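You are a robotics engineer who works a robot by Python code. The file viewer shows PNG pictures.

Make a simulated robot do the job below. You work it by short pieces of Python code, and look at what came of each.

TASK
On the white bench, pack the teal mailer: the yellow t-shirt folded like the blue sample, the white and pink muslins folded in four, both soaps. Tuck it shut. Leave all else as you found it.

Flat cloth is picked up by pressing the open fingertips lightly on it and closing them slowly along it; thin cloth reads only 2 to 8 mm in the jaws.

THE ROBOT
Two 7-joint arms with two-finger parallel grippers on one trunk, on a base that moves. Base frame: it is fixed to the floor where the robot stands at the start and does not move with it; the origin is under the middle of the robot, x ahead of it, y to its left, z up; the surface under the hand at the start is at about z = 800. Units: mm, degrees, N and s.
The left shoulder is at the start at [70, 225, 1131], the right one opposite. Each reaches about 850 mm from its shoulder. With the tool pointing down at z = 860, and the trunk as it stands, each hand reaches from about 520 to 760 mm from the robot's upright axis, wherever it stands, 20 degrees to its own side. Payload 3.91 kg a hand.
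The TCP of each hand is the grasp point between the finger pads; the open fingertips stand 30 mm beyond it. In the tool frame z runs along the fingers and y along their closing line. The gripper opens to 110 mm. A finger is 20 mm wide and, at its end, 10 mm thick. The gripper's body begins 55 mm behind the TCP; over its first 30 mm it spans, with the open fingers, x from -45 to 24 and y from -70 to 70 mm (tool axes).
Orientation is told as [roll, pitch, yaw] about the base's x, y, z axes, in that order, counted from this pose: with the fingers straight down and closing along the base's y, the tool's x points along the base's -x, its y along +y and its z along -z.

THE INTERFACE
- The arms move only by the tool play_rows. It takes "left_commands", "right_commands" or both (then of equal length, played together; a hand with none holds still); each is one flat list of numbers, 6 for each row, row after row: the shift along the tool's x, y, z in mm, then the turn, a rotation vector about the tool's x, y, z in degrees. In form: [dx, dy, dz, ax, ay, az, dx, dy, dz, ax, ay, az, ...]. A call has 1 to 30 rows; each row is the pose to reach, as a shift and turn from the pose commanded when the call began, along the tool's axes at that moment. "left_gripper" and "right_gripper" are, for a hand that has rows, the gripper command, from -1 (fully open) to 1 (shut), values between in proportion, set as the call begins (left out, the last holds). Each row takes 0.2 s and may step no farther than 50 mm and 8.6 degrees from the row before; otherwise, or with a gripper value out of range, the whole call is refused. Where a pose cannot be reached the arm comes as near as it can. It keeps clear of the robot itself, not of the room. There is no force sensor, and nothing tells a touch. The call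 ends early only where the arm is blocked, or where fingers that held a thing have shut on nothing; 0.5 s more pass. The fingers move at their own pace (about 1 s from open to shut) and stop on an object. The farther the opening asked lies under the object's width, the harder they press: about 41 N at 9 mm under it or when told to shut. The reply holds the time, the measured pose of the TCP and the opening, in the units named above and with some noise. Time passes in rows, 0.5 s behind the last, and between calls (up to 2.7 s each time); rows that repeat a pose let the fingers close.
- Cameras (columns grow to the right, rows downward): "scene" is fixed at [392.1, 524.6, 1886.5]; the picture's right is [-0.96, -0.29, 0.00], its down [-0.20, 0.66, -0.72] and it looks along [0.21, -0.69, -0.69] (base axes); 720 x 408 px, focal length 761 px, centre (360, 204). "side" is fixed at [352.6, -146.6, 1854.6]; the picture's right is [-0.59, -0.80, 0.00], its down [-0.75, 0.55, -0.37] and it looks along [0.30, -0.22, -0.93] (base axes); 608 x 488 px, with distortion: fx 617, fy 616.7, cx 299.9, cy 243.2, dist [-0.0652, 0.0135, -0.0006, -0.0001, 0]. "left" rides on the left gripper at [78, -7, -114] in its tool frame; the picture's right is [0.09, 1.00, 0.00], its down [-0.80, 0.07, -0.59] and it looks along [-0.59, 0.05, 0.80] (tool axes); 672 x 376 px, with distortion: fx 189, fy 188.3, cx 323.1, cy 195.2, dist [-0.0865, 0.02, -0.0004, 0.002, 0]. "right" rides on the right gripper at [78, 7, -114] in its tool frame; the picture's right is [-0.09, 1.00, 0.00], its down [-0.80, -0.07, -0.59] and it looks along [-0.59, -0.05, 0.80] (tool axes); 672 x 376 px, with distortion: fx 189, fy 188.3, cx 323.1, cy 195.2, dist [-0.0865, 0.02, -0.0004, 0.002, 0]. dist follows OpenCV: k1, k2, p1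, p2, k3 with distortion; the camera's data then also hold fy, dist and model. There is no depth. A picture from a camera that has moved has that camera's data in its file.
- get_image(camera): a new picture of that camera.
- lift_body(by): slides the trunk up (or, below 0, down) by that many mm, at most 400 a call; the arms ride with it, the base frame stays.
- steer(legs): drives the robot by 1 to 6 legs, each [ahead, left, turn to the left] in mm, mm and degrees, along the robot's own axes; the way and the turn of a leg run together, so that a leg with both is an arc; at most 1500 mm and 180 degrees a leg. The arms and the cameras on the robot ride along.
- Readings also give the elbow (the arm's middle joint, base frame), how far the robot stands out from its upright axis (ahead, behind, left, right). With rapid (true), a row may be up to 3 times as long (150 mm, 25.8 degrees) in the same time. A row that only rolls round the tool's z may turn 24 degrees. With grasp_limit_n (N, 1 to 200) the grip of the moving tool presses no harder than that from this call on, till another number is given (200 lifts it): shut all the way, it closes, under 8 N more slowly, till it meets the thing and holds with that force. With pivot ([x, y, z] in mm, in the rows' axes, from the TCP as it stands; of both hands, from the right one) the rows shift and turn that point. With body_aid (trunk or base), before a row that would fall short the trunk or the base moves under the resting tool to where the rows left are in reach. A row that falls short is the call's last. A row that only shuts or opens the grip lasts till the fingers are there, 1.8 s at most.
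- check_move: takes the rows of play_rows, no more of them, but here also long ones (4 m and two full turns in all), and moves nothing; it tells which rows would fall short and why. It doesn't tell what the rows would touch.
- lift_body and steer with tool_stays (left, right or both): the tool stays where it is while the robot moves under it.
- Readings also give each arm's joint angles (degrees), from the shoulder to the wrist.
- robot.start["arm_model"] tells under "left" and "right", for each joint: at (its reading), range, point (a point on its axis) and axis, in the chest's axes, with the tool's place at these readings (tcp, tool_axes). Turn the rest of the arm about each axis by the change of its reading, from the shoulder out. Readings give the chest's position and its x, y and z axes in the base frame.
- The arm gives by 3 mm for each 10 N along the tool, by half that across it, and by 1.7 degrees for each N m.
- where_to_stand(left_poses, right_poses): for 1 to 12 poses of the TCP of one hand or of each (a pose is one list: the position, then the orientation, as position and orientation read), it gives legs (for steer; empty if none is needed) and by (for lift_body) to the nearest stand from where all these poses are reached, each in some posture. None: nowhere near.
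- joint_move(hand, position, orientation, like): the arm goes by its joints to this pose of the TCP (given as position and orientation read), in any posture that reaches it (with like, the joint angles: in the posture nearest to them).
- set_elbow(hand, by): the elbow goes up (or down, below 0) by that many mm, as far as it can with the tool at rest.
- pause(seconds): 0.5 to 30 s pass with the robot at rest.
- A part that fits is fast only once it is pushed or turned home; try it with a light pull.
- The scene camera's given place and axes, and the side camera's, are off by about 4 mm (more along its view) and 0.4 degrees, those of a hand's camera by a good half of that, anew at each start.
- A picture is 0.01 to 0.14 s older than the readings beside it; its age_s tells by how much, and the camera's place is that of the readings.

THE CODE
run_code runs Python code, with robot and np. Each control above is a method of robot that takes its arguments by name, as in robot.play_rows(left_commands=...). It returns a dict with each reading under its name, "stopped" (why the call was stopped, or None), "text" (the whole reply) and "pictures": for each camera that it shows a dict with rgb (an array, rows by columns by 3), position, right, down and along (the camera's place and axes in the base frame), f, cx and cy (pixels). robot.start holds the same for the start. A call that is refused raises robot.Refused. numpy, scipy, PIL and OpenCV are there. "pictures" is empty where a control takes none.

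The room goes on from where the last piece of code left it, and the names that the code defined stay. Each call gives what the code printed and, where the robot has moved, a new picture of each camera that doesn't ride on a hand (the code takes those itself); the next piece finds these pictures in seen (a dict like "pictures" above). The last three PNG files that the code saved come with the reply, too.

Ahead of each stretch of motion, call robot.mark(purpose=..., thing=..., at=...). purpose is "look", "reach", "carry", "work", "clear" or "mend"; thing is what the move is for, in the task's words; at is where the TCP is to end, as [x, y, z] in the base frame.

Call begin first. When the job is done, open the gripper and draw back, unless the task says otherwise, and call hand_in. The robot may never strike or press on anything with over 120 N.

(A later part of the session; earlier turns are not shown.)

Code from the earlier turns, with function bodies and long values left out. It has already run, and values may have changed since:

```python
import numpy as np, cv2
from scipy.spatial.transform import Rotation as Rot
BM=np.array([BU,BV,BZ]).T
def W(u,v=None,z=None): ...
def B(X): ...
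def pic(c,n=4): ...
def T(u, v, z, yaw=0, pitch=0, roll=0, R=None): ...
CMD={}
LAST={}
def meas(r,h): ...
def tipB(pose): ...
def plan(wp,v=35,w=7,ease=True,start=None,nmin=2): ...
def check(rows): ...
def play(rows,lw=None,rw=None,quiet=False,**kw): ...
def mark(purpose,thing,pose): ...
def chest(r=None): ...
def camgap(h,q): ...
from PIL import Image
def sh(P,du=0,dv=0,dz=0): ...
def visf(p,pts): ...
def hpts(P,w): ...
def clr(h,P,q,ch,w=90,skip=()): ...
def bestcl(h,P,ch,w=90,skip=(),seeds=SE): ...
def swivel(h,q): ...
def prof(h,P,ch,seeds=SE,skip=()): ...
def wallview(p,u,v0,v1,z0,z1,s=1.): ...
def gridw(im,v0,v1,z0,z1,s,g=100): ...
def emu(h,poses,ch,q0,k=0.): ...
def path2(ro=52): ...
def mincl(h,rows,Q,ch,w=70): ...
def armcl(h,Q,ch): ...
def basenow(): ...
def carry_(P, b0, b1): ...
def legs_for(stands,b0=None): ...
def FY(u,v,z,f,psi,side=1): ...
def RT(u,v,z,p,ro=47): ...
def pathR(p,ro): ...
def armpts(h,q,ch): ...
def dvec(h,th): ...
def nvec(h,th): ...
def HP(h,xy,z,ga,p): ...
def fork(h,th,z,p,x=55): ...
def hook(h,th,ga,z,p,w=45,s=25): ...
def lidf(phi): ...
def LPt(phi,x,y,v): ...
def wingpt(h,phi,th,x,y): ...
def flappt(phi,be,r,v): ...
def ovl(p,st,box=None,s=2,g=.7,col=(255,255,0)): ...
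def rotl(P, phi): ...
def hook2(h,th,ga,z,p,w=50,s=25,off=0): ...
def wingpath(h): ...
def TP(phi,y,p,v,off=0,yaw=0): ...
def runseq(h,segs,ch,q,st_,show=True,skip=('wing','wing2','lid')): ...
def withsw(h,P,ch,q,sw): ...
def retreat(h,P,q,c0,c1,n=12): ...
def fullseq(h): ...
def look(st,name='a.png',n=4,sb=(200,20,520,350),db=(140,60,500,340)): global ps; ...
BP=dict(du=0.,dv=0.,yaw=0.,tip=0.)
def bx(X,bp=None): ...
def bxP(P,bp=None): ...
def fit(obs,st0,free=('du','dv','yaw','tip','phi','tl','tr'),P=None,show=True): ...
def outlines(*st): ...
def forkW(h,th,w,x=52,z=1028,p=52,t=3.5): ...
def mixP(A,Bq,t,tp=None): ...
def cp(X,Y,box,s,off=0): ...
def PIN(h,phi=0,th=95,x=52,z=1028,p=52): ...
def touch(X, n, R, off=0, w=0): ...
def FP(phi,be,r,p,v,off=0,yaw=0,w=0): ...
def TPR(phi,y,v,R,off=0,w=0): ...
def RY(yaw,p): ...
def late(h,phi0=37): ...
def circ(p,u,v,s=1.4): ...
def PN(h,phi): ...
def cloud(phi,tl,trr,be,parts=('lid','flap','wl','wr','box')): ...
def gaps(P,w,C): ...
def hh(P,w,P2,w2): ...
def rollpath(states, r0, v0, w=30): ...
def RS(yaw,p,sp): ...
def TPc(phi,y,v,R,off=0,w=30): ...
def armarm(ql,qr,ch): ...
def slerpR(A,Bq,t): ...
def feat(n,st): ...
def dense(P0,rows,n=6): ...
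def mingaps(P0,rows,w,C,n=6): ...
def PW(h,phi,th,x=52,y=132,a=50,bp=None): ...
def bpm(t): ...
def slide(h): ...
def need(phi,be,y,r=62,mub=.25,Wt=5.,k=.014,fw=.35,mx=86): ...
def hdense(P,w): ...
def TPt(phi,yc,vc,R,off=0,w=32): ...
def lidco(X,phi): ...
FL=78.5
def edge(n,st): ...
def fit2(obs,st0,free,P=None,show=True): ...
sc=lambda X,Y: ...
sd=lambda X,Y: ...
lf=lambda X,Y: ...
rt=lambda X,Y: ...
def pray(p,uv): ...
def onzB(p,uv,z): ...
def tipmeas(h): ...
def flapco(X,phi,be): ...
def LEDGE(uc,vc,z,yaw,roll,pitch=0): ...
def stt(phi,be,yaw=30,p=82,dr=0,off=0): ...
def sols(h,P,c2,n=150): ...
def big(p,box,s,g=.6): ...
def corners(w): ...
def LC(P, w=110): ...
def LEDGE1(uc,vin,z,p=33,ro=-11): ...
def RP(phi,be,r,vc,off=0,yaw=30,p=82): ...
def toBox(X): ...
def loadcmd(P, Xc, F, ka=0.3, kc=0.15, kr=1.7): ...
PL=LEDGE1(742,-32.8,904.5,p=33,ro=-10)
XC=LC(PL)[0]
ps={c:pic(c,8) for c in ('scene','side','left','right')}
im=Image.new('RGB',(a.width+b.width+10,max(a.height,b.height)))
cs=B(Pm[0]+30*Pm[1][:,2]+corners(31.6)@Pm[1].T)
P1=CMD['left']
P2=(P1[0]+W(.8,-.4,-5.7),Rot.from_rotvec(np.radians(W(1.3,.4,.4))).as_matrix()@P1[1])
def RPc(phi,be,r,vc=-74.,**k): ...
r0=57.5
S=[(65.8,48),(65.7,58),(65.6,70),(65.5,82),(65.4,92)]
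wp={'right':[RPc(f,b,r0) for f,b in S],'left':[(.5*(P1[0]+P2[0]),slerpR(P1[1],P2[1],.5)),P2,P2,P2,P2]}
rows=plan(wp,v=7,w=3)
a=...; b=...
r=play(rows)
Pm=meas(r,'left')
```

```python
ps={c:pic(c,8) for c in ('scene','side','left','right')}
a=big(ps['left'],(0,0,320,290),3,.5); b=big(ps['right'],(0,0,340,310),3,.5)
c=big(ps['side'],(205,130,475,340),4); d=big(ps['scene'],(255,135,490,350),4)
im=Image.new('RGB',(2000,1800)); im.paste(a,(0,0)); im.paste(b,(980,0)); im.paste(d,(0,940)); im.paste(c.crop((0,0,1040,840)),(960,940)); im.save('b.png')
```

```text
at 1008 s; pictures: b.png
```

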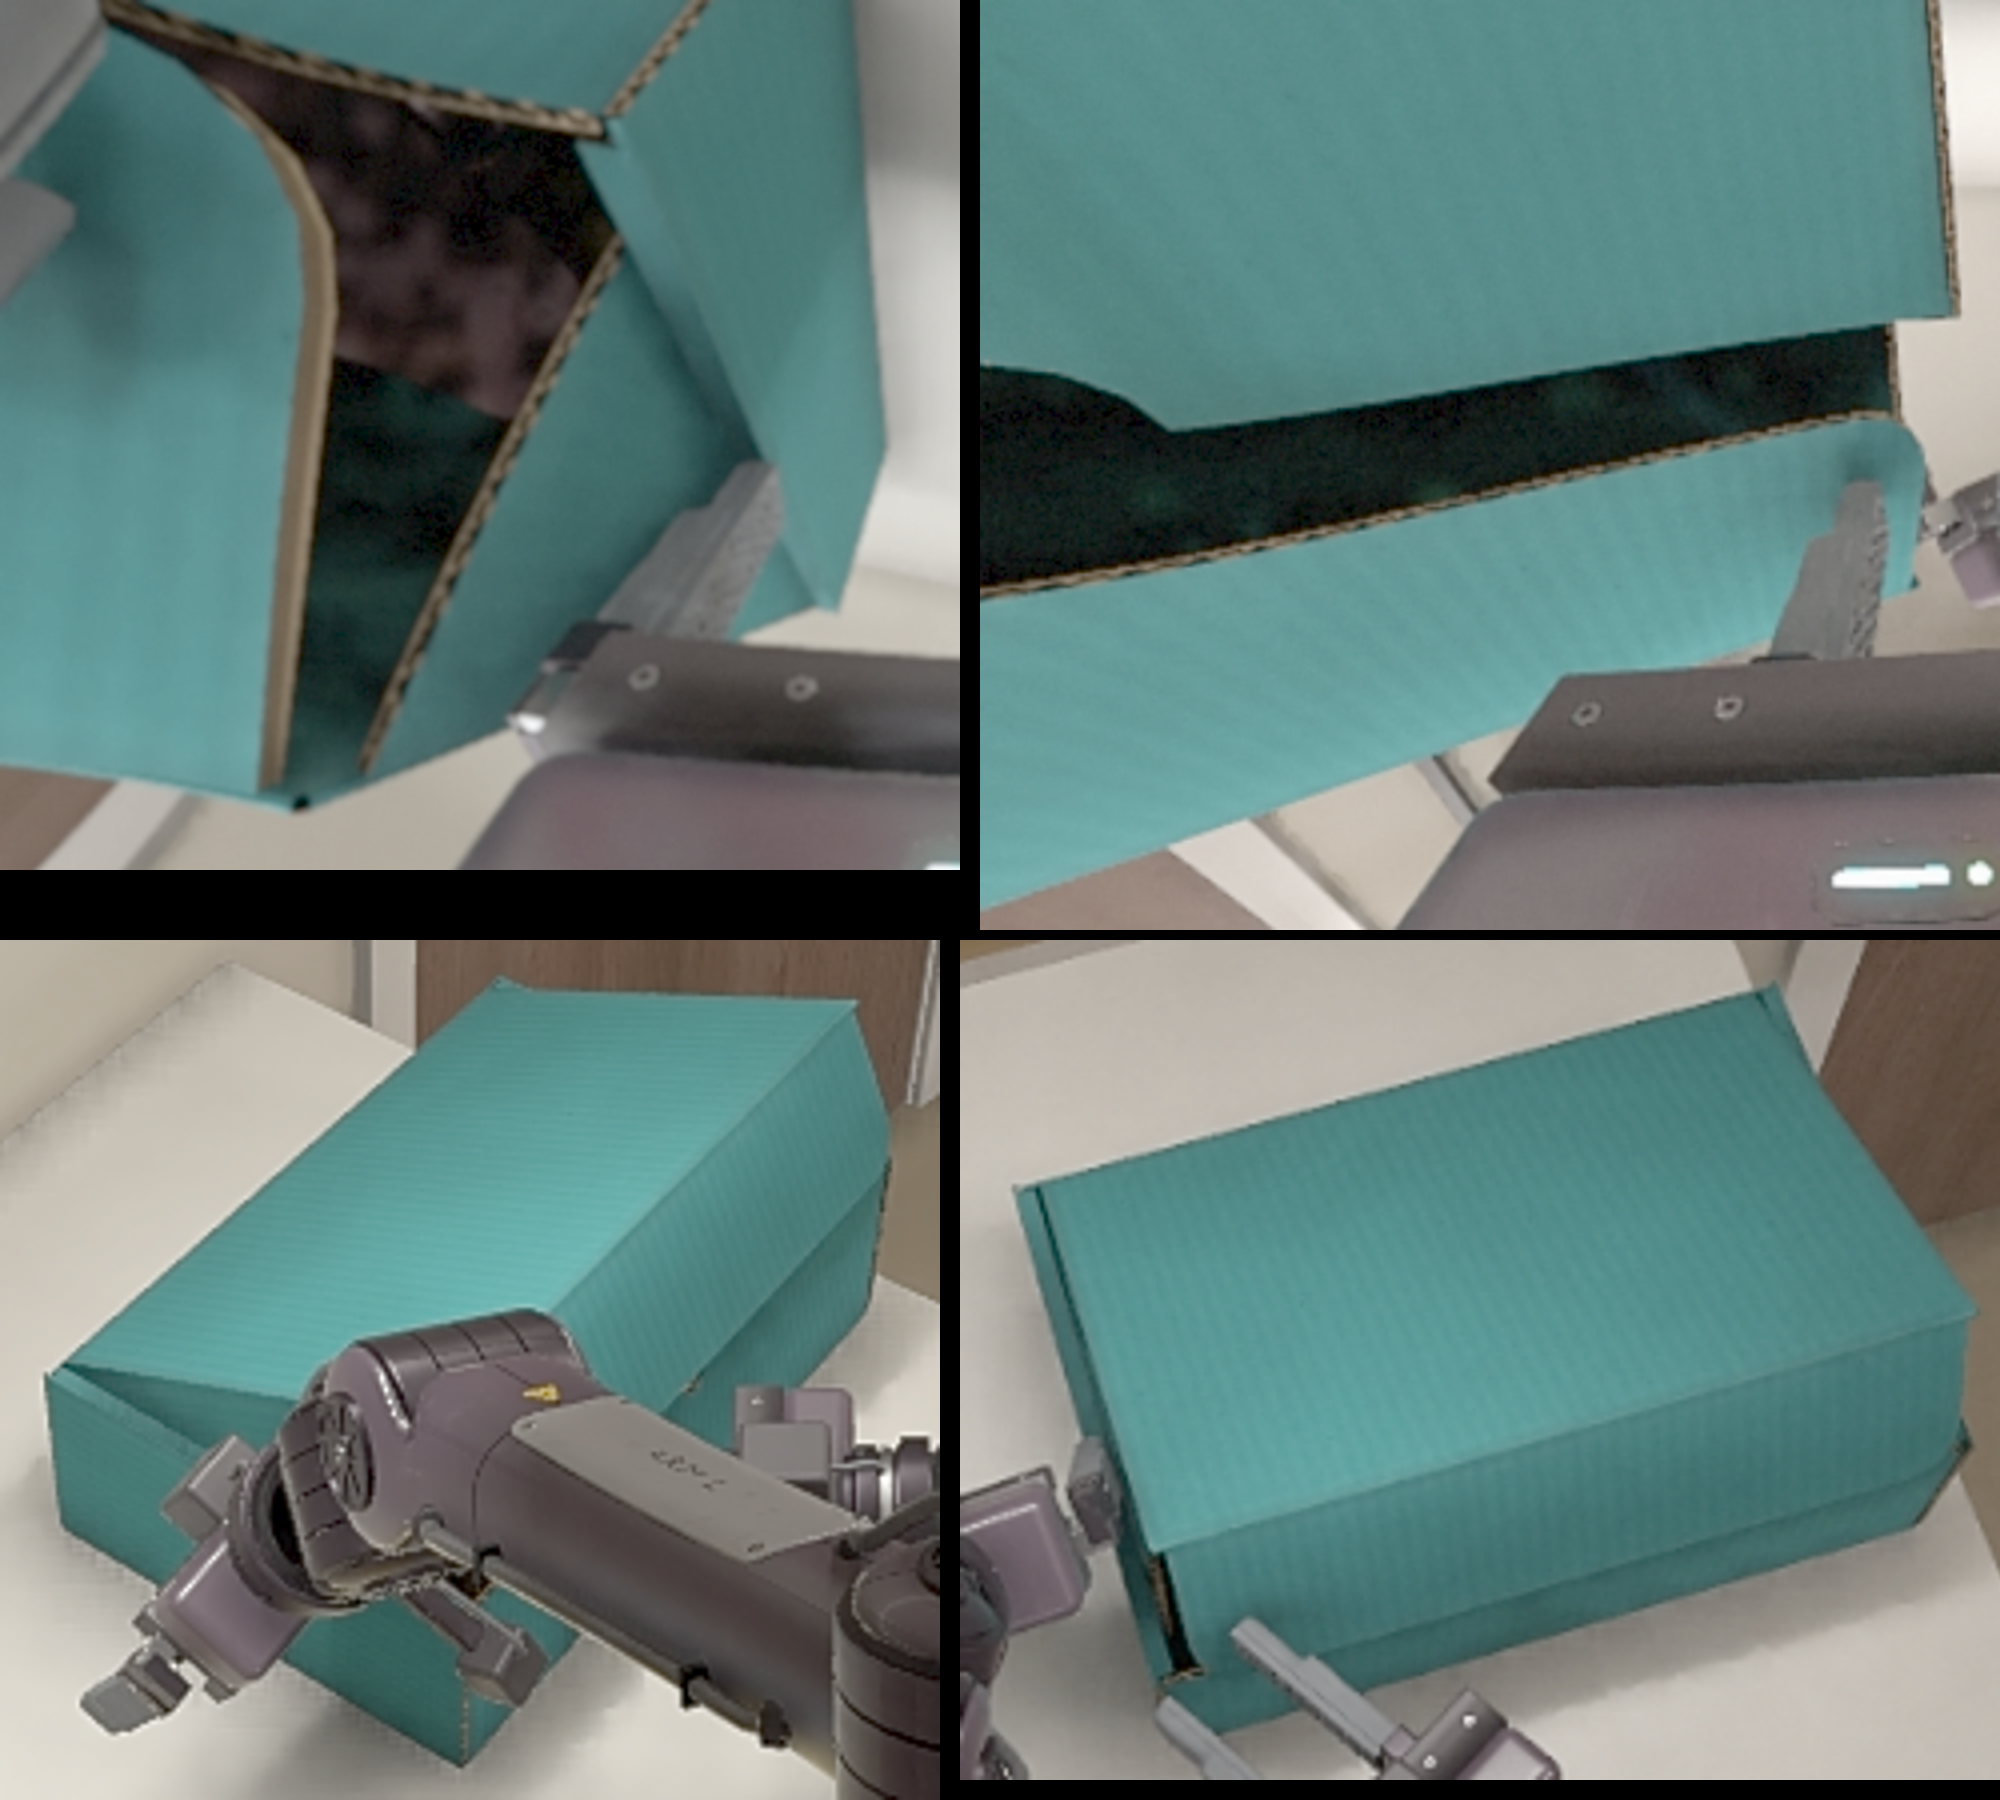

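```python
Lf=lambda x,y:(x/3-.5,y/3-.5); Rg=lambda x,y:((x-980)/3-.5,y/3-.5)
Sc=lambda x,y:(x/4+255-.5,(y-940)/4+135-.5); Sd=lambda x,y:((x-960)/4+205-.5,(y-940)/4+130-.5)
obs=[('left','Ewm',Lf(600,130)),('left','Ewm',Lf(400,85)),('left','Ewm',Lf(150,22)),
     ('left','Ec',Lf(250,802)),('left','Ec',Lf(10,765)),
     ('right','Ef',Rg(1000,592)),('right','Ef',Rg(1400,514)),('right','Ef',Rg(1800,424)),
     ('right','Ew',Rg(1200,428)),('right','Ew',Rg(1550,377)),('right','Ew',Rg(1880,324)),
     ('right','Ec',Rg(1000,900)),('right','Ec',Rg(1450,752)),('right','Ec',Rg(1740,657)),
     ('right','FLt',Rg(1960,316)),
     ('scene','CR',Sc(857,1000)),('scene','BLt',Sc(46,1376)),('scene','BRt',Sc(500,977)),('scene','FLb',Sc(461,1767)),('scene','BLb',Sc(61,1528)),
     ('side','BLt',Sd(1014,1189)),('side','BRt',Sd(1775,985)),('side','CR',Sd(1976,1311)),('side','CL',Sd(1152,1553)),('side','FRb',Sd(1920,1523)),('side','FRt',Sd(1972,1445)),
     ('side','Ef',Sd(1400,1633)),('side','Ef',Sd(1850,1497))]
d=fit2(obs,(65.4,90,90,91),['du','dv','yaw','phi','be'])
BPold=dict(BP); BP.update({k:d[k] for k in ('du','dv','yaw')})
Pm=meas(LAST['r'],'right'); cs=B(Pm[0]+30*Pm[1][:,2]+corners(31.4)@Pm[1].T)
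print([flapco(c,d['phi'],d['be']).round(1).tolist() for c in cs])
print('tip (box frame)',flappt(d['phi'],d['be'],FL,-200).round(1))
# the flap's side edge as the left camera sees it, on the plane v=const
p=ps['left']
for vv in (-49,-51):
    out=[]
    for xy in ((272,788),(300,500),(320,300)):
        c0,dr=pray(p,Lf(*xy)); t=(bx([660,vv,950])[1]-c0[1])/dr[1]; out.append(flapco(c0+t*dr,d['phi'],d['be']).round(1).tolist())
    print(vv,out)
```

```text
{'du': -8.2, 'dv': 7.7, 'yaw': 0.3, 'tip': 0.1, 'phi': 65.7, 'tl': 90.0, 'tr': 90.0, 'be': 88.9}
[('le', 'Ewm', [-0.2, 0.0]), ('le', 'Ewm', [0.7, 0.0]), ('le', 'Ewm', [-0.1, 0.0]), ('le', 'Ec', [0.6, 0.0]), ('le', 'Ec', [0.5, 0.0]), ('ri', 'Ef', [0.0, 0.0]), ('ri', 'Ef', [0.3, 0.0]), ('ri', 'Ef', [0.6, 0.0]), ('ri', 'Ew', [-1.1, 0.0]), ('ri', 'Ew', [-1.9, 0.0]), ('ri', 'Ew', [-1.3, 0.0]), ('ri', 'Ec', [-0.1, 0.0]), ('ri', 'Ec', [-1.4, 0.0]), ('ri', 'Ec', [-3.0, 0.0]), ('ri', 'FLt', [-0.1, -1.6]), ('sc', 'CR', [0.0, 0.4]), ('sc', 'BLt', [-0.7, -0.2]), ('sc', 'BRt', [-0.4, -1.1]), ('sc', 'FLb', [0.8, 1.0]), ('sc', 'BLb', [-0.0, 0.4]), ('si', 'BLt', [-0.6, 0.1]), ('si', 'BRt', [0.2, -0.6]), ('si', 'CR', [0.4, 1.2]), ('si', 'CL', [0.9, 0.5]), ('si', 'FRb', [-0.1, 1.2]), ('si', 'FRt', [0.8, 0.5]), ('si', 'Ef', [0.8, 0.0]), ('si', 'Ef', [0.5, 0.0])]
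[[68.7, 23.4, -29.9], [58.0, 0.9, -72.6], [49.8, 29.7, -28.5], [39.1, 7.2, -71.2]]
tip (box frame) [ 643.1 -200.   925.4]
-49 [[0.3, -1.1, -49.1], [35.1, -1.2, -49.0], [57.3, -1.0, -49.0]]
-51 [[-0.9, -2.6, -51.1], [34.8, -2.7, -51.0], [57.6, -2.5, -51.0]]
at 1008 s; pictures: none, as the robot has not moved
```

```python
vb=toBox(tipB(Pm))[1]
S=[stt(65.7,88.9,off=-.6),stt(65.7,97,p=83,off=-.6),stt(66.3,104.5,p=84.5,off=-.6),stt(68.3,107.3,p=85.5,off=-.6),stt(71,107,p=86,off=-.6),stt(73.6,105.3,p=86,off=-.6)]
PR,info=rollpath(S,58,vb,31.4)
ex=[2.7,3.3,4.0,4.6,4.8,4.8]
for P,i in zip(PR,info): print(tipB(P).round(1),i,'flap edge',flappt(i[0],i[1],FL,0)[[0,2]].round(1))
print(tipB(Pm).round(1))
rows=plan({'right':[sh(P,e,0,.4) for P,e in zip(PR[1:],ex[1:])]},v=7,w=3); print(len(rows['right']),check(rows))
print(mingaps(CMD['right'],rows['right'],32,cloud(73,90,90,105,parts=('box',)))[-3:], min(hh(CMD['left'],110,b,32) for b in rows['right']), min(x[:,2].min() for x in hdense(rows['right'][-1],32).values()))
Q2=emu('right',rows['right'],chest(),np.array(LAST['r']['right_joint angles'])); print(Q2[-1][0].round(),camgap('right',Q2[-1][0]),clr('right',rows['right'][-1],Q2[-1][0],chest(),32,skip=('wing','wing2','lid','box')))
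```

```text
[630.7 -43.5 954.1] (65.7, 88.9, 1, [69.0, 58.0, 50.0, 39.0]) flap edge [643.2 925.3]
[638.2 -43.5 951. ] (65.7, 97, 1, [65.0, 58.0, 46.0, 38.0]) flap edge [653.5 921.2]
[644.9 -43.6 946.9] (66.3, 104.5, 1, [62.0, 58.0, 42.0, 38.0]) flap edge [663.3 916.5]
[646.6 -43.7 939. ] (68.3, 107.3, 1, [60.0, 58.0, 40.0, 38.0]) flap edge [666.9 908.6]
[644.8 -43.7 929. ] (71, 107, 3, [59.0, 58.0, 39.0, 38.0]) flap edge [666.5 898.5]
[642.3 -43.7 919.3] (73.6, 105.3, 3, [58.0, 58.0, 38.0, 38.0]) flap edge [664.6 888.8]
[630.8 -43.5 954.2]
9 every row is in reach
[((13.2, 'box'), (34.9, 'box'), (96.1, 'box')), ((8.3, 'box'), (35.1, 'box'), (97.3, 'box')), ((6.5, 'box'), (36.2, 'box'), (98.6, 'box'))] 28 828.6400579071021
[  54.   -2. -118.   50.   44.  -26.   78.] 158.884529749846 (78, 'bench-arm')
at 1008 s; pictures: scene, side
```

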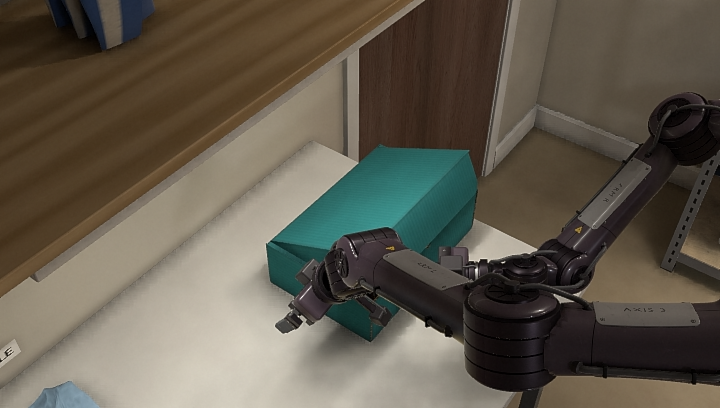

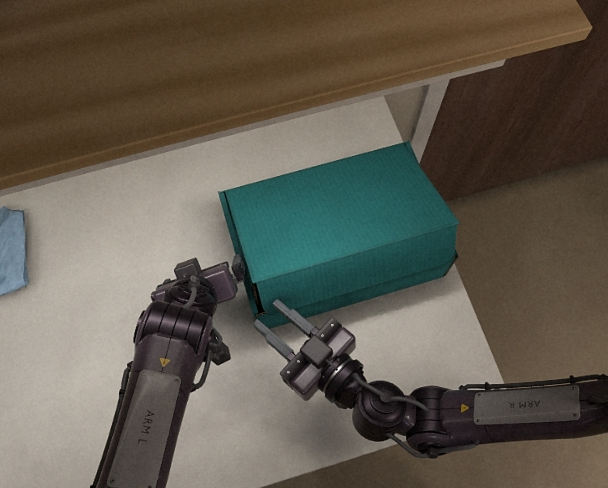

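```python
mark('work','teal mailer: tuck the flap behind the front wall',rows['right'][-1])
r=play(rows)
Pm=meas(r,'left'); print('corner',toBox(LC(Pm)[0]).round(1))
look((73.6,90,90,105),sb=(240,60,560,390),db=(160,110,520,390))
```

```text
t 1010.4 base [-59.9, -202.0, -19.2] chest z 1310.4
  left tip [741.3  31.4 900.3] err [ 1.4 -0.6 11. ] ang 2.0 w 110.0 q [83, 32, -114, 59, -31, -3, 125] el [ 340.  162. 1271.]
  right tip [645.1 -43.5 919.3] err [-2.   0.1 -0.4] ang 0.3 w 31.3 q [54, -2, -119, 51, 45, -27, 78] el [ 319. -406. 1126.]
corner [742.8 -31.5 903.1]
at 1010 s; pictures: scene, side, a.png
```

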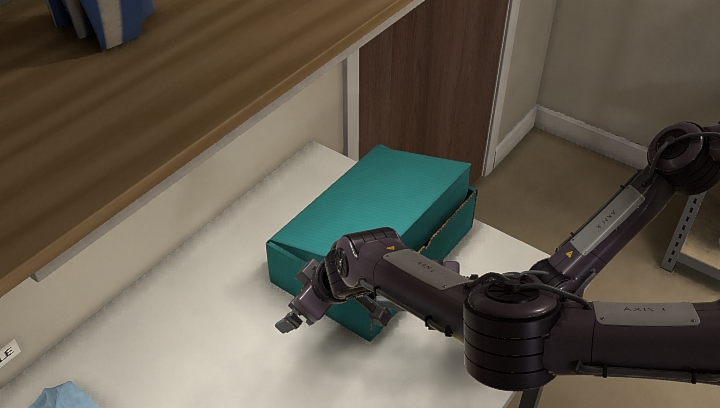

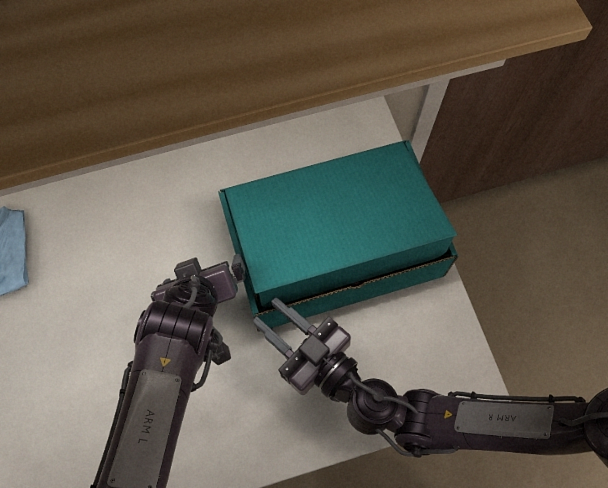

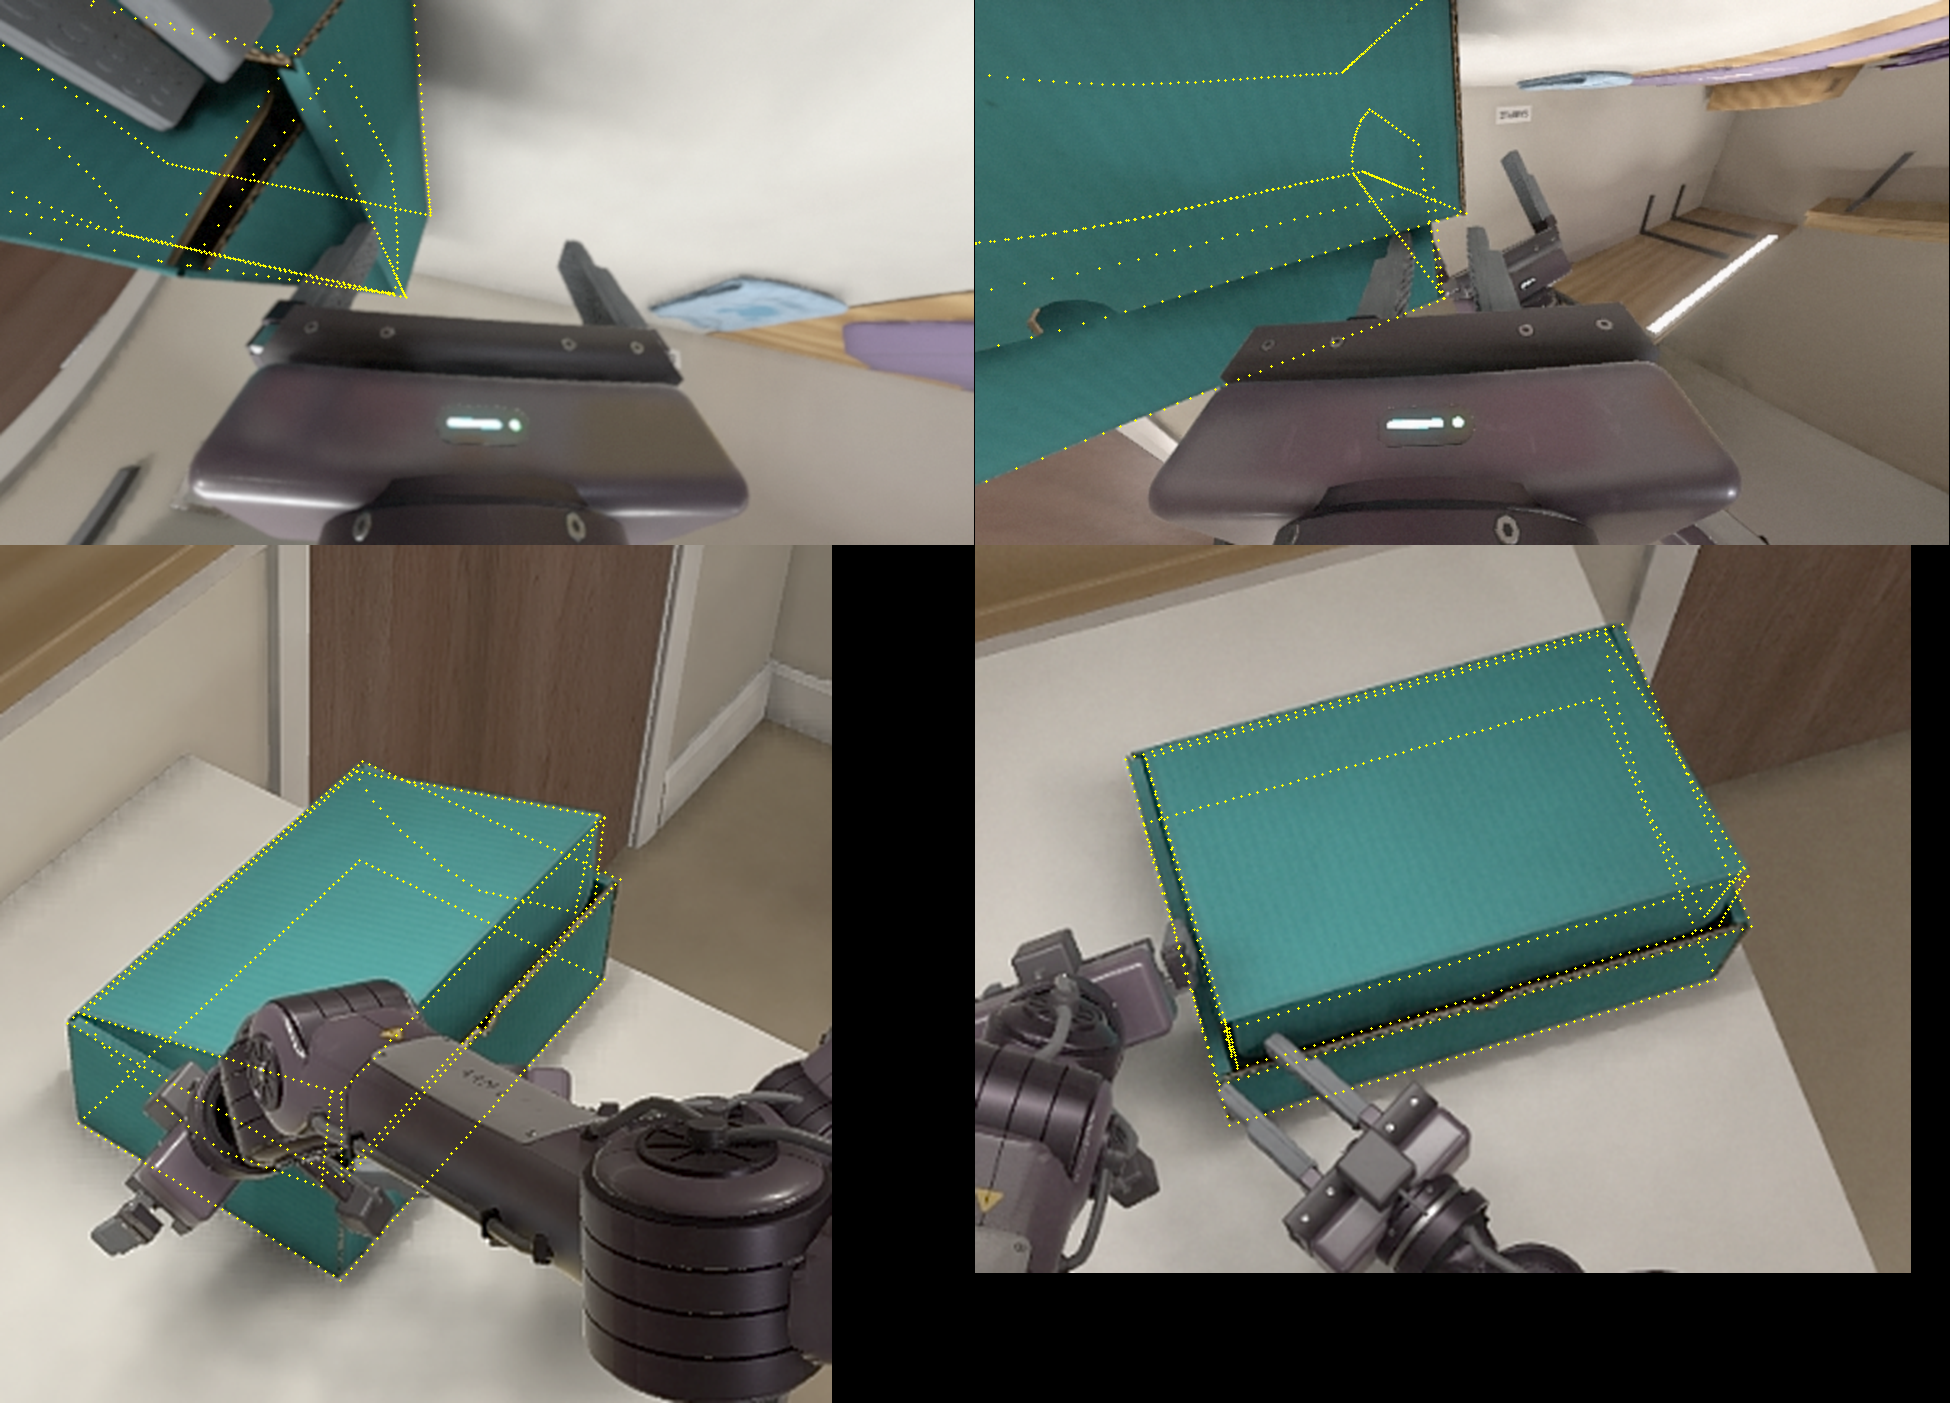

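```python
BP['du']+=.8
R0_=CMD['right']; Rp=RY(28,62)
def TP2(phi,off=0,yc=200,vc=-205):
    a=np.radians(phi); n=np.array([np.cos(a),0,np.sin(a)]); cs=corners(31.6)@(BM.T@Rp).T
    cs=cs[np.argsort(cs[:,2])[:2]]; m=cs.mean(0)
    return bxP(T(*(LPt(phi,0,yc,vc)-m+n*(1.5+off+(m@n-(cs@n).min()))),R=Rp))
for f in (73.3,80,86,90): print(f,tipB(TP2(f,yc=192)).round(1),[lidco(B(TP2(f,yc=192)[0]+TP2(f,yc=192)[1]@(c+[0,0,30])),f).round(1).tolist() for c in corners(31.6)[:2]])
wp=[sh(R0_,-15,-2,1),T(618,-75,962,R=RY(30,79)),T(640,-135,1003,R=RY(29,69)),TP2(73.3,off=14,yc=192)]
rows=plan({'right':wp},v=[10,28,32,28],w=6); print(len(rows['right']),check(rows))
for f in (73.3,70): print(f,mingaps(R0_,rows['right'],32,cloud(f,90,90,102)))
print([hh(CMD['left'],110,b,32) for b in rows['right']])
Q2=emu('right',rows['right']+[TP2(80,yc=192),TP2(91,yc=192)],chest(),np.array(LAST['r']['right_joint angles'])); print(Q2[-1][0].round(),max(e for _,e in Q2),min(armarm(np.array(LAST['r']['left_joint angles']),q,chest()) for q,_ in Q2))
print(gaps(TP2(91,yc=192),32,cloud(91,90,90,88)))
for b in rows['right']: print(tipB(b).round())
```

```text
73.3 [ 694.9 -195.4  972.7] [[-1.5, 203.4, -183.1], [-8.2, 181.1, -226.9]]
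80 [ 689.  -195.4  949.7] [[-1.5, 203.7, -183.1], [-5.6, 180.8, -226.9]]
86 [ 686.1 -195.5  928.6] [[-1.5, 203.8, -183.1], [-3.2, 180.6, -226.9]]
90 [ 685.5 -195.5  914.4] [[-1.5, 203.8, -183.1], [-1.6, 180.5, -226.9]]
11 every row is in reach
73.3 [((1.3, 'flap'), (38.0, 'box'), (100.5, 'box')), ((2.6, 'flap'), (42.3, 'box'), (104.8, 'box')), ((7.4, 'box'), (51.2, 'box'), (113.6, 'box')), ((17.5, 'flap'), (61.3, 'box'), (123.4, 'box')), ((25.1, 'flap'), (76.7, 'flap'), (133.1, 'box')), ((25.0, 'flap'), (78.3, 'flap'), (139.4, 'box')), ((25.4, 'flap'), (75.6, 'flap'), (133.6, 'flap')), ((25.1, 'flap'), (67.3, 'flap'), (122.2, 'flap')), ((21.8, 'flap'), (55.7, 'flap'), (105.9, 'flap')), ((17.9, 'lid'), (42.0, 'flap'), (86.2, 'flap')), ((15.6, 'lid'), (36.6, 'flap'), (77.8, 'flap'))]
70 [((0.9, 'flap'), (38.0, 'box'), (100.5, 'box')), ((2.0, 'flap'), (42.3, 'box'), (104.8, 'box')), ((7.2, 'flap'), (51.2, 'box'), (113.6, 'box')), ((17.3, 'flap'), (61.3, 'box'), (123.4, 'box')), ((27.1, 'flap'), (78.9, 'flap'), (133.1, 'box')), ((24.9, 'flap'), (78.9, 'flap'), (139.4, 'box')), ((19.2, 'flap'), (73.1, 'flap'), (135.8, 'flap')), ((12.8, 'flap'), (62.9, 'flap'), (123.9, 'flap')), ((10.0, 'flap'), (48.8, 'flap'), (107.0, 'flap')), ((6.0, 'lid'), (32.1, 'flap'), (87.2, 'flap')), ((4.4, 'lid'), (25.3, 'flap'), (79.1, 'flap'))]
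[43, 44, 47, 55, 56, 68, 87, 105, 123, 138, 142]
[  65.   26. -105.   76.    7.  -26.   85.] 0.21382224900580074 171
{'fing': (2.0, 'lid'), 'body': (25.7, 'box'), 'cam': (75.2, 'box')}
[644. -44. 920.]
[635. -45. 920.]
[626. -51. 928.]
[619. -67. 953.]
[620. -86. 973.]
[ 628. -111.  993.]
[ 640. -135. 1003.]
[ 654. -155. 1003.]
[ 672. -174.  999.]
[ 691. -190.  991.]
[ 699. -195.  986.]
at 1010 s; pictures: scene, side
```

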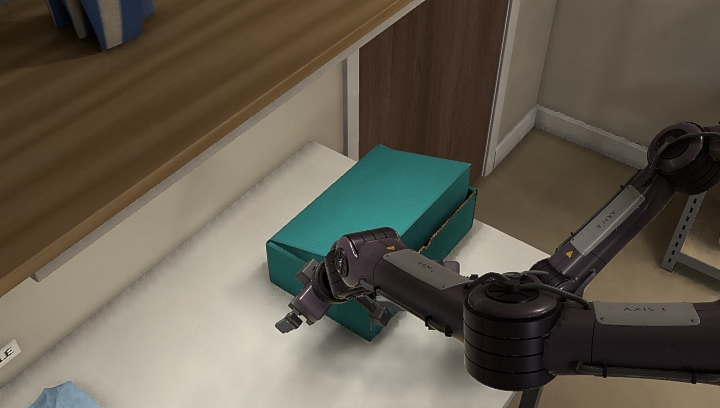

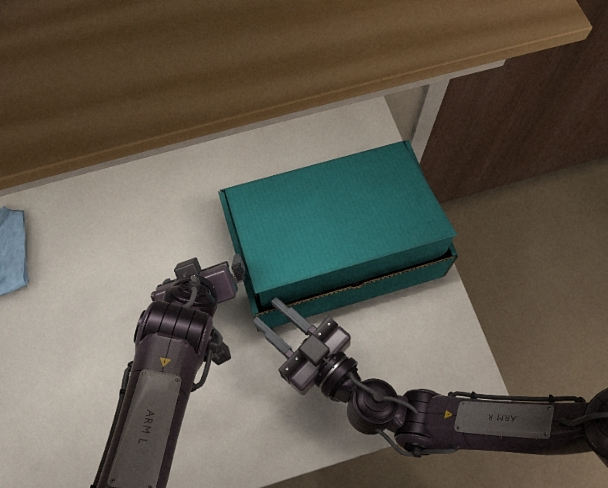

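```python
mark('reach','teal mailer: lid, to press it shut',rows['right'][-1])
r=play(rows)
look((73.3,90,90,102),sb=(240,60,560,390),db=(160,110,520,390))
```

```text
t 1013.1 base [-59.9, -202.0, -19.2] chest z 1309.7
  left tip [741.4  31.1 900.3] err [ 1.5 -0.9 11. ] ang 2.0 w 110.0 q [83, 32, -114, 60, -31, -3, 125] el [ 340.  164. 1272.]
  right tip [ 698.4 -196.   986.2] err [-0.5 -0.6  0.1] ang 0.3 w 31.6 q [72, 30, -101, 85, -4, -29, 89] el [ 338. -566. 1225.]
at 1013 s; pictures: scene, side, a.png
```

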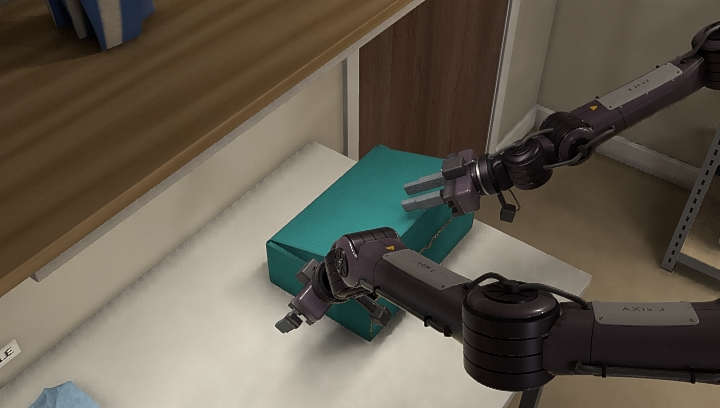

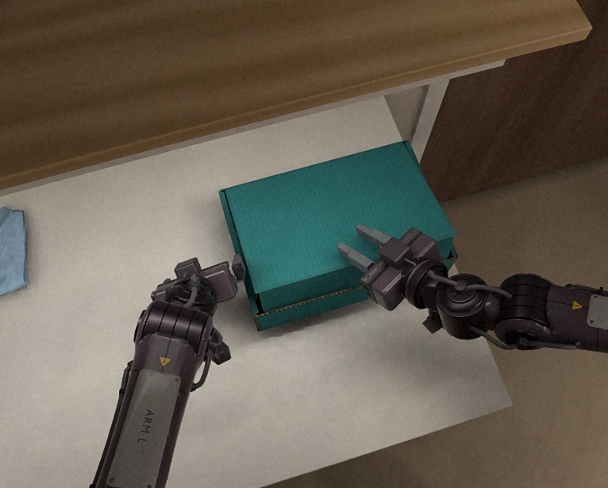

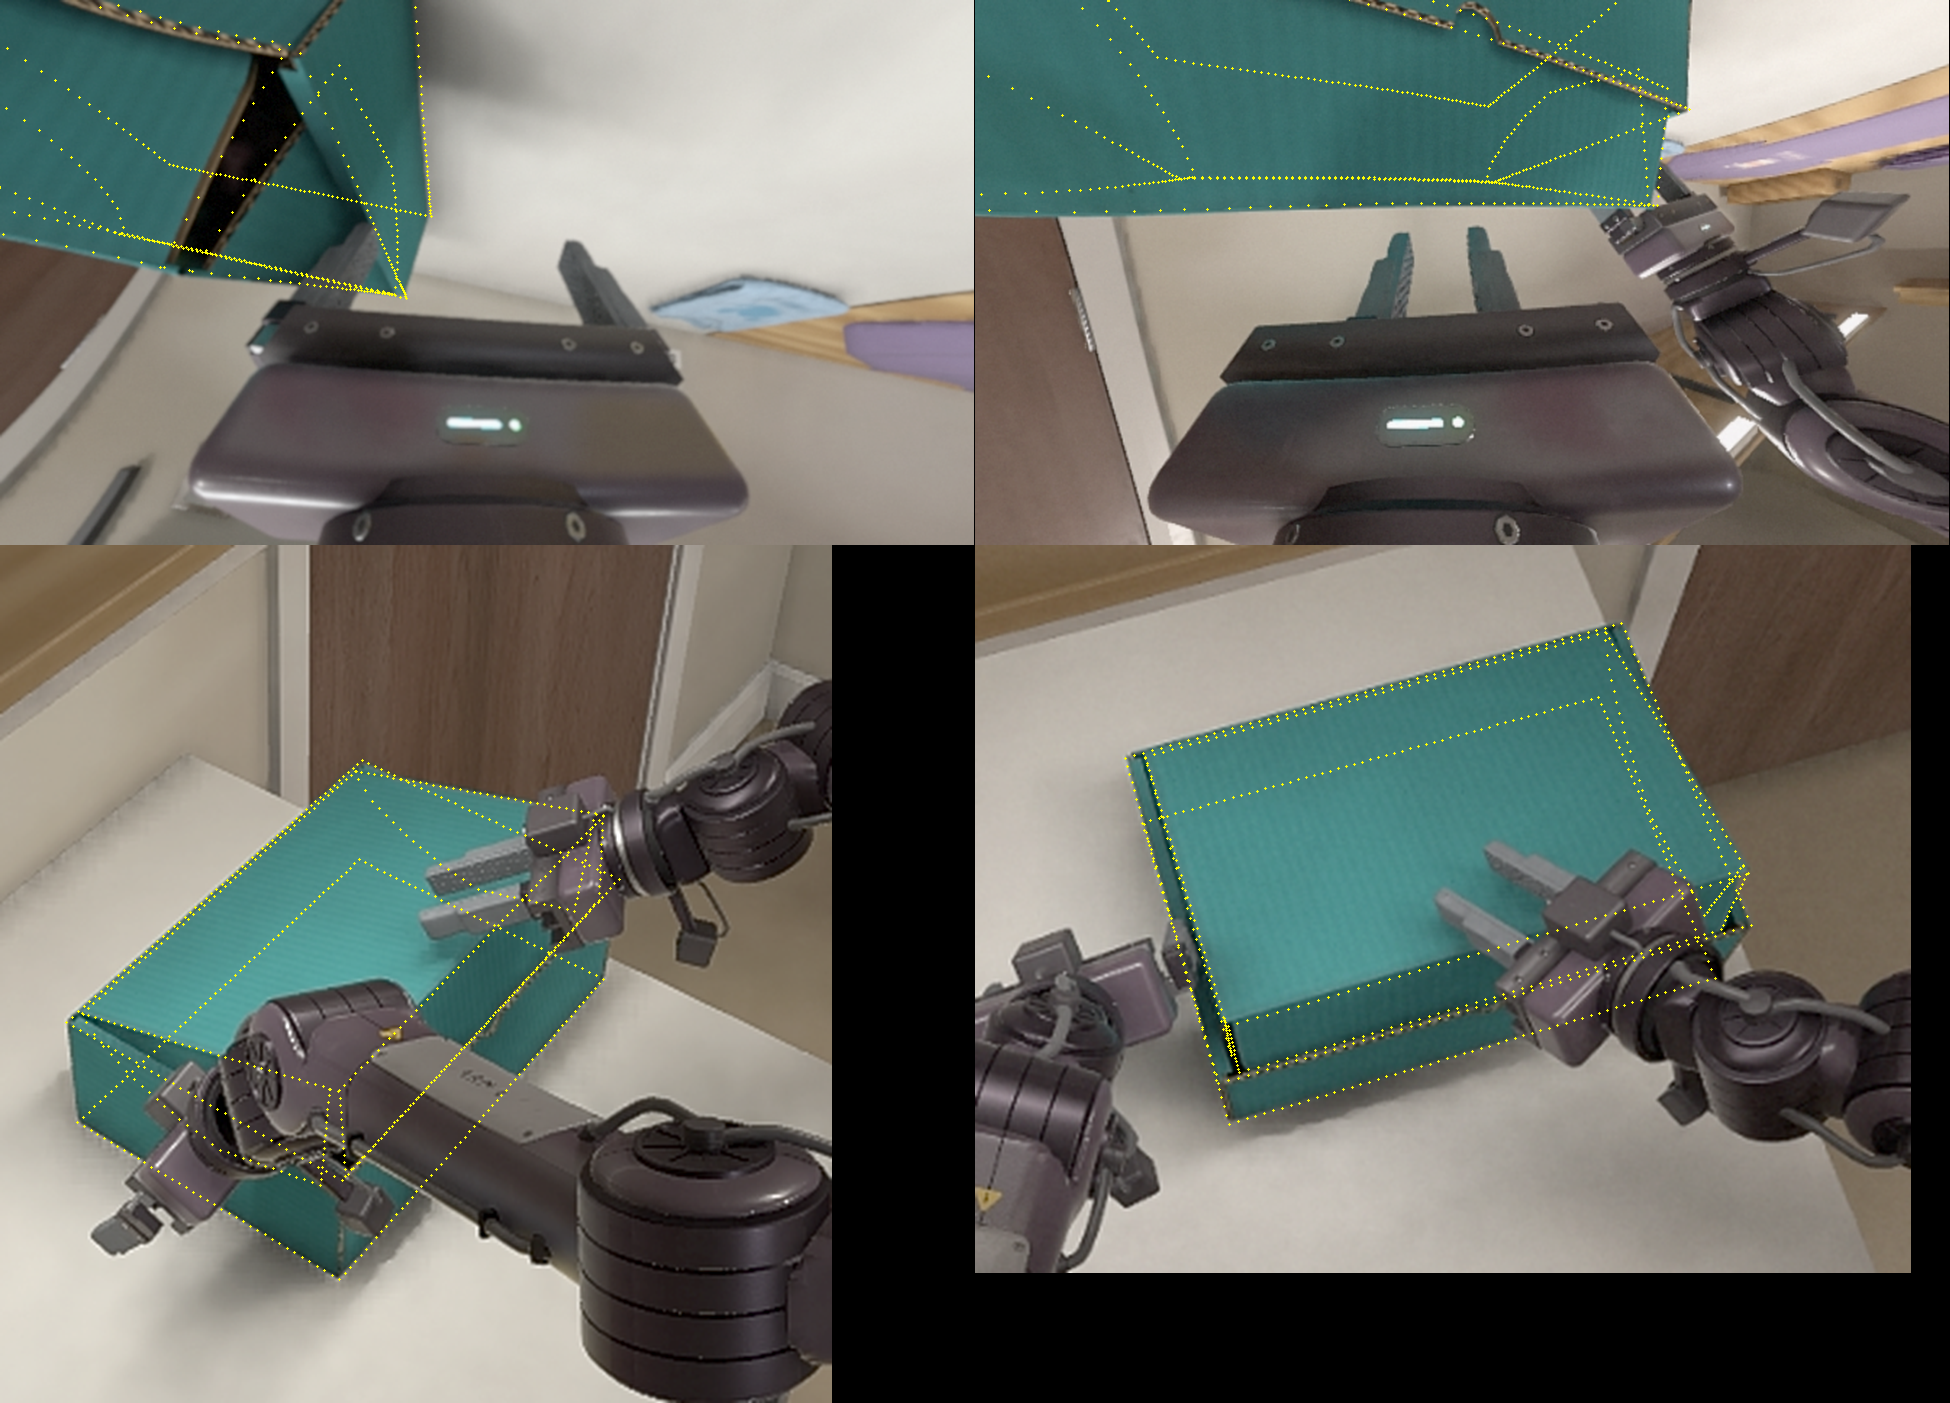

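```python
wp=[TP2(73.3,off=1,yc=192),TP2(78,off=-1,yc=192),TP2(83,off=-1,yc=192),TP2(88,off=-1,yc=192)]
rows=plan({'right':wp},v=11,w=5); print(len(rows['right']),check(rows))
mark('work','teal mailer: press the lid shut',rows['right'][-1])
r=play(rows)
look((88,90,90,92),sb=(240,60,560,390),db=(160,110,520,390))
```

```text
8 every row is in reach
t 1015.0 base [-59.9, -202.0, -19.2] chest z 1309.9
  left tip [741.3  31.  900.3] err [ 1.4 -0.9 11. ] ang 2.0 w 110.0 q [83, 32, -114, 60, -31, -3, 125] el [ 340.  164. 1272.]
  right tip [ 685.5 -196.9  920.8] err [-0.2 -1.4  0.3] ang 0.3 w 31.6 q [67, 27, -106, 79, 6, -27, 86] el [ 334. -551. 1197.]
at 1015 s; pictures: scene, side, a.png
```

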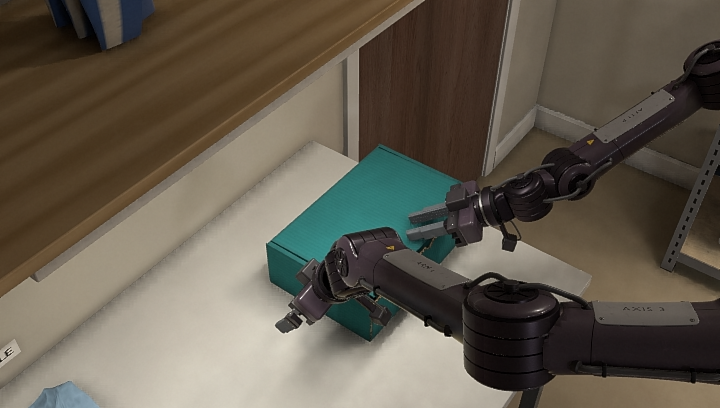

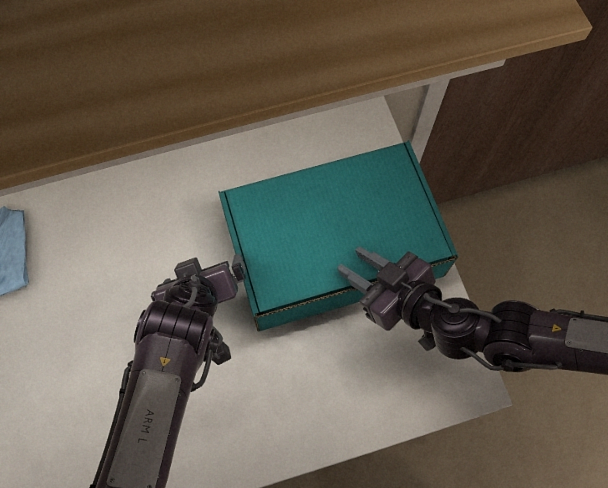

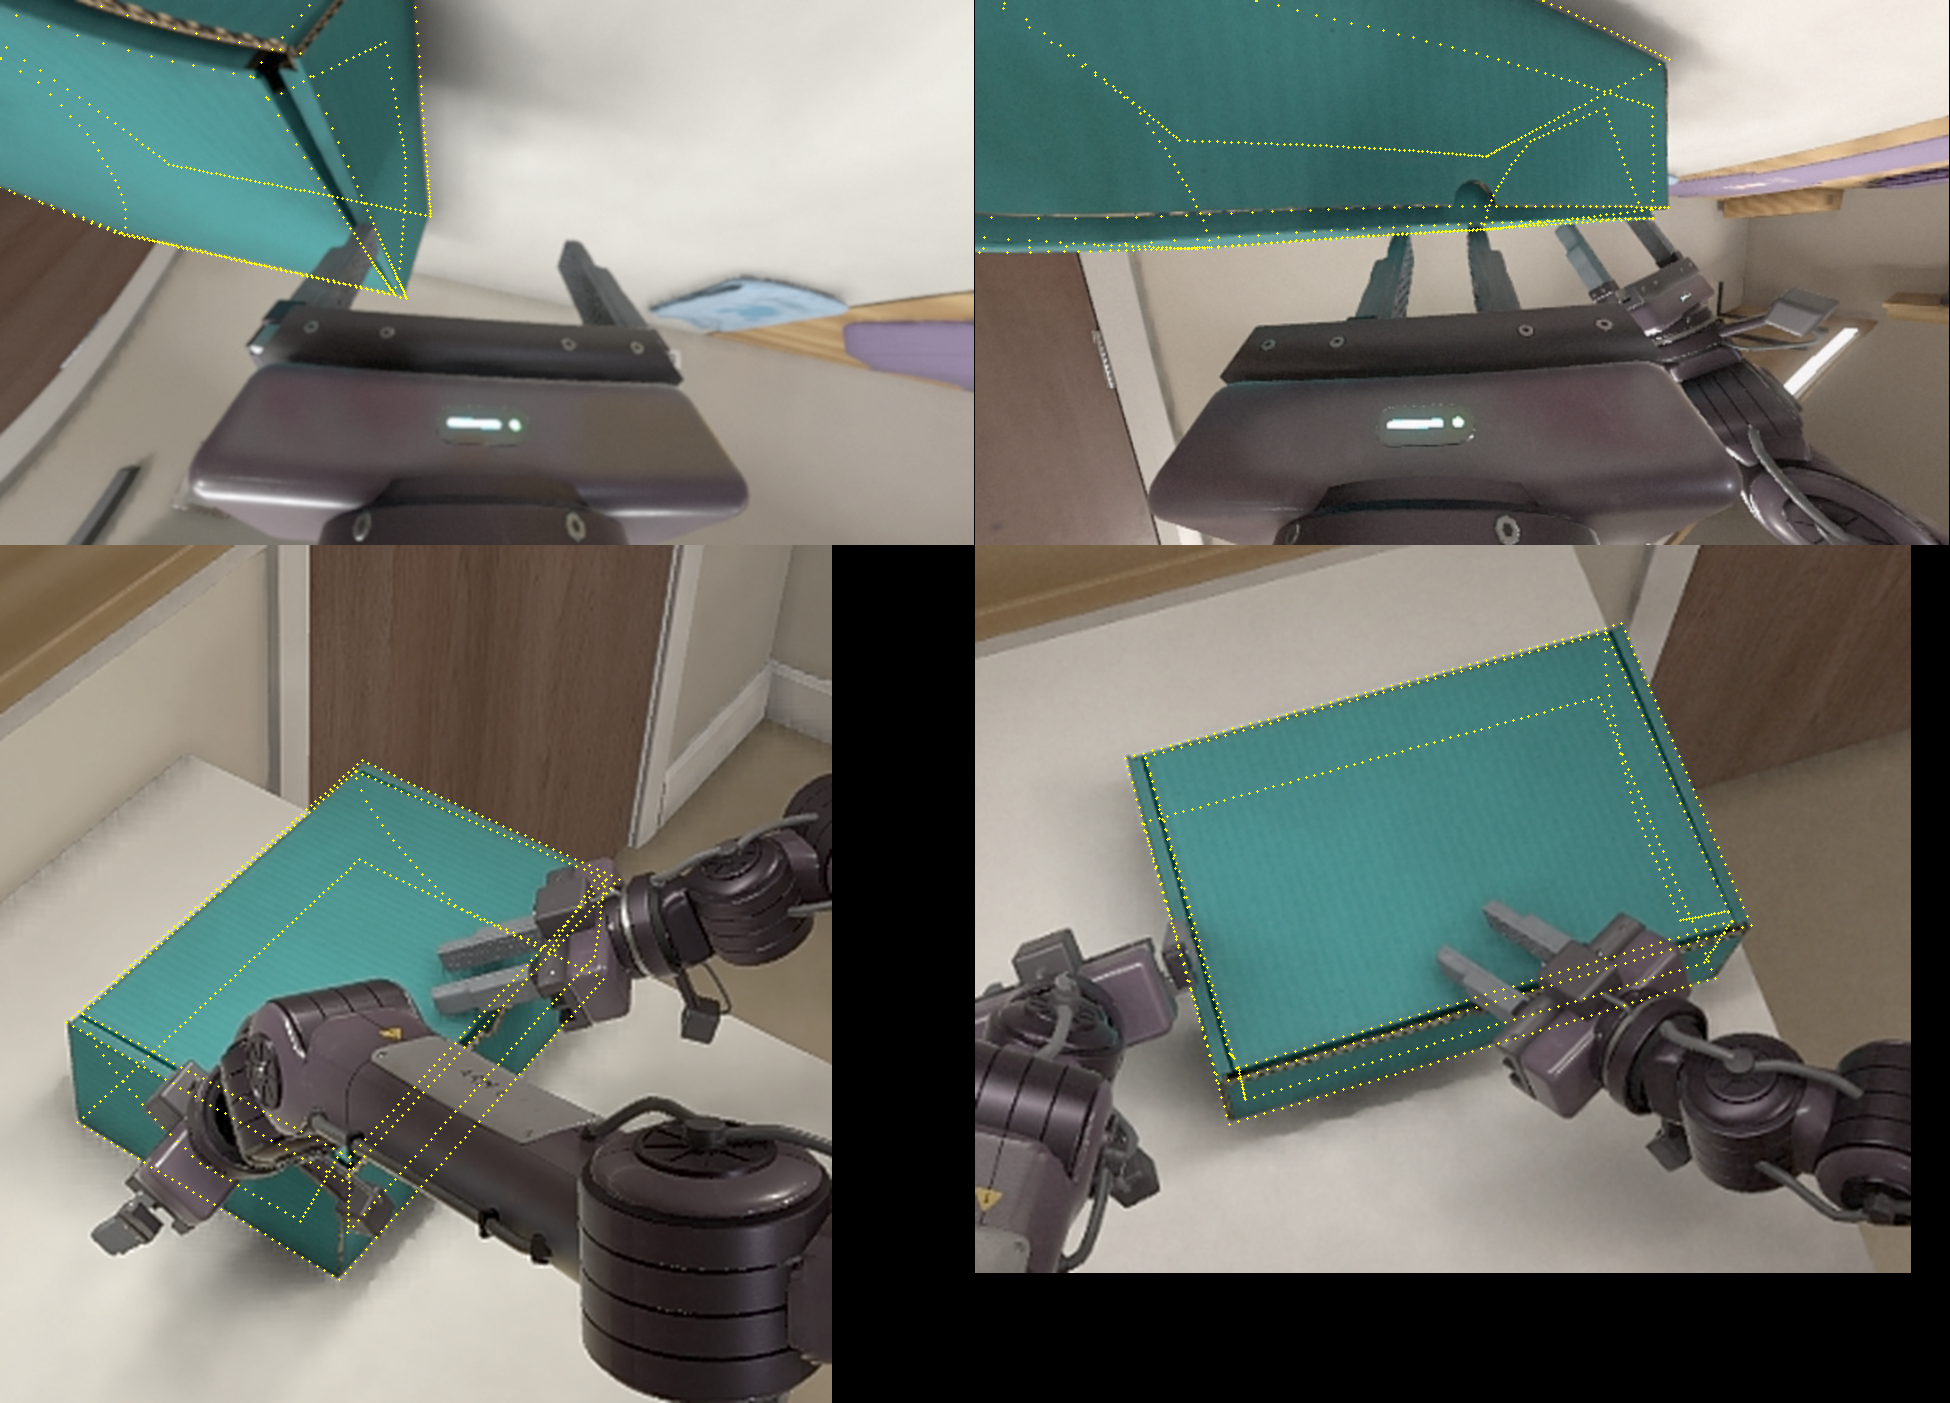

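```python
rows=plan({'right':[TP2(91.2,off=-1,yc=192)]},v=6,w=5); print(len(rows['right']),tipB(rows['right'][-1]).round(1))
mark('work','teal mailer: press the lid home',rows['right'][-1])
r=play(rows)
ps={c:pic(c,8) for c in ('scene','side','left','right')}
a=big(ps['left'],(0,0,320,290),3,.5); b=big(ps['right'],(180,20,520,250),3,.5)
c=big(ps['side'],(205,130,475,340),4); d=big(ps['scene'],(255,135,490,350),4)
im=Image.new('RGB',(2000,1740)); im.paste(a,(0,0)); im.paste(b,(980,0)); im.paste(d,(0,880)); im.paste(c.crop((0,0,1040,840)),(960,880)); im.save('b.png')
```

```text
4 [ 685.5 -195.5  909.6]
t 1016.1 base [-59.9, -202.0, -19.2] chest z 1309.9
  left tip [741.4  30.9 900.3] err [ 1.4 -1.  11. ] ang 2.0 w 110.0 q [83, 32, -114, 60, -31, -3, 125] el [ 340.  163. 1272.]
  right tip [ 685.1 -195.6  910.7] err [-0.4 -0.2  1.1] ang 0.4 w 31.6 q [66, 26, -106, 78, 8, -27, 85] el [ 334. -547. 1191.]
at 1016 s; pictures: scene, side, b.png
```

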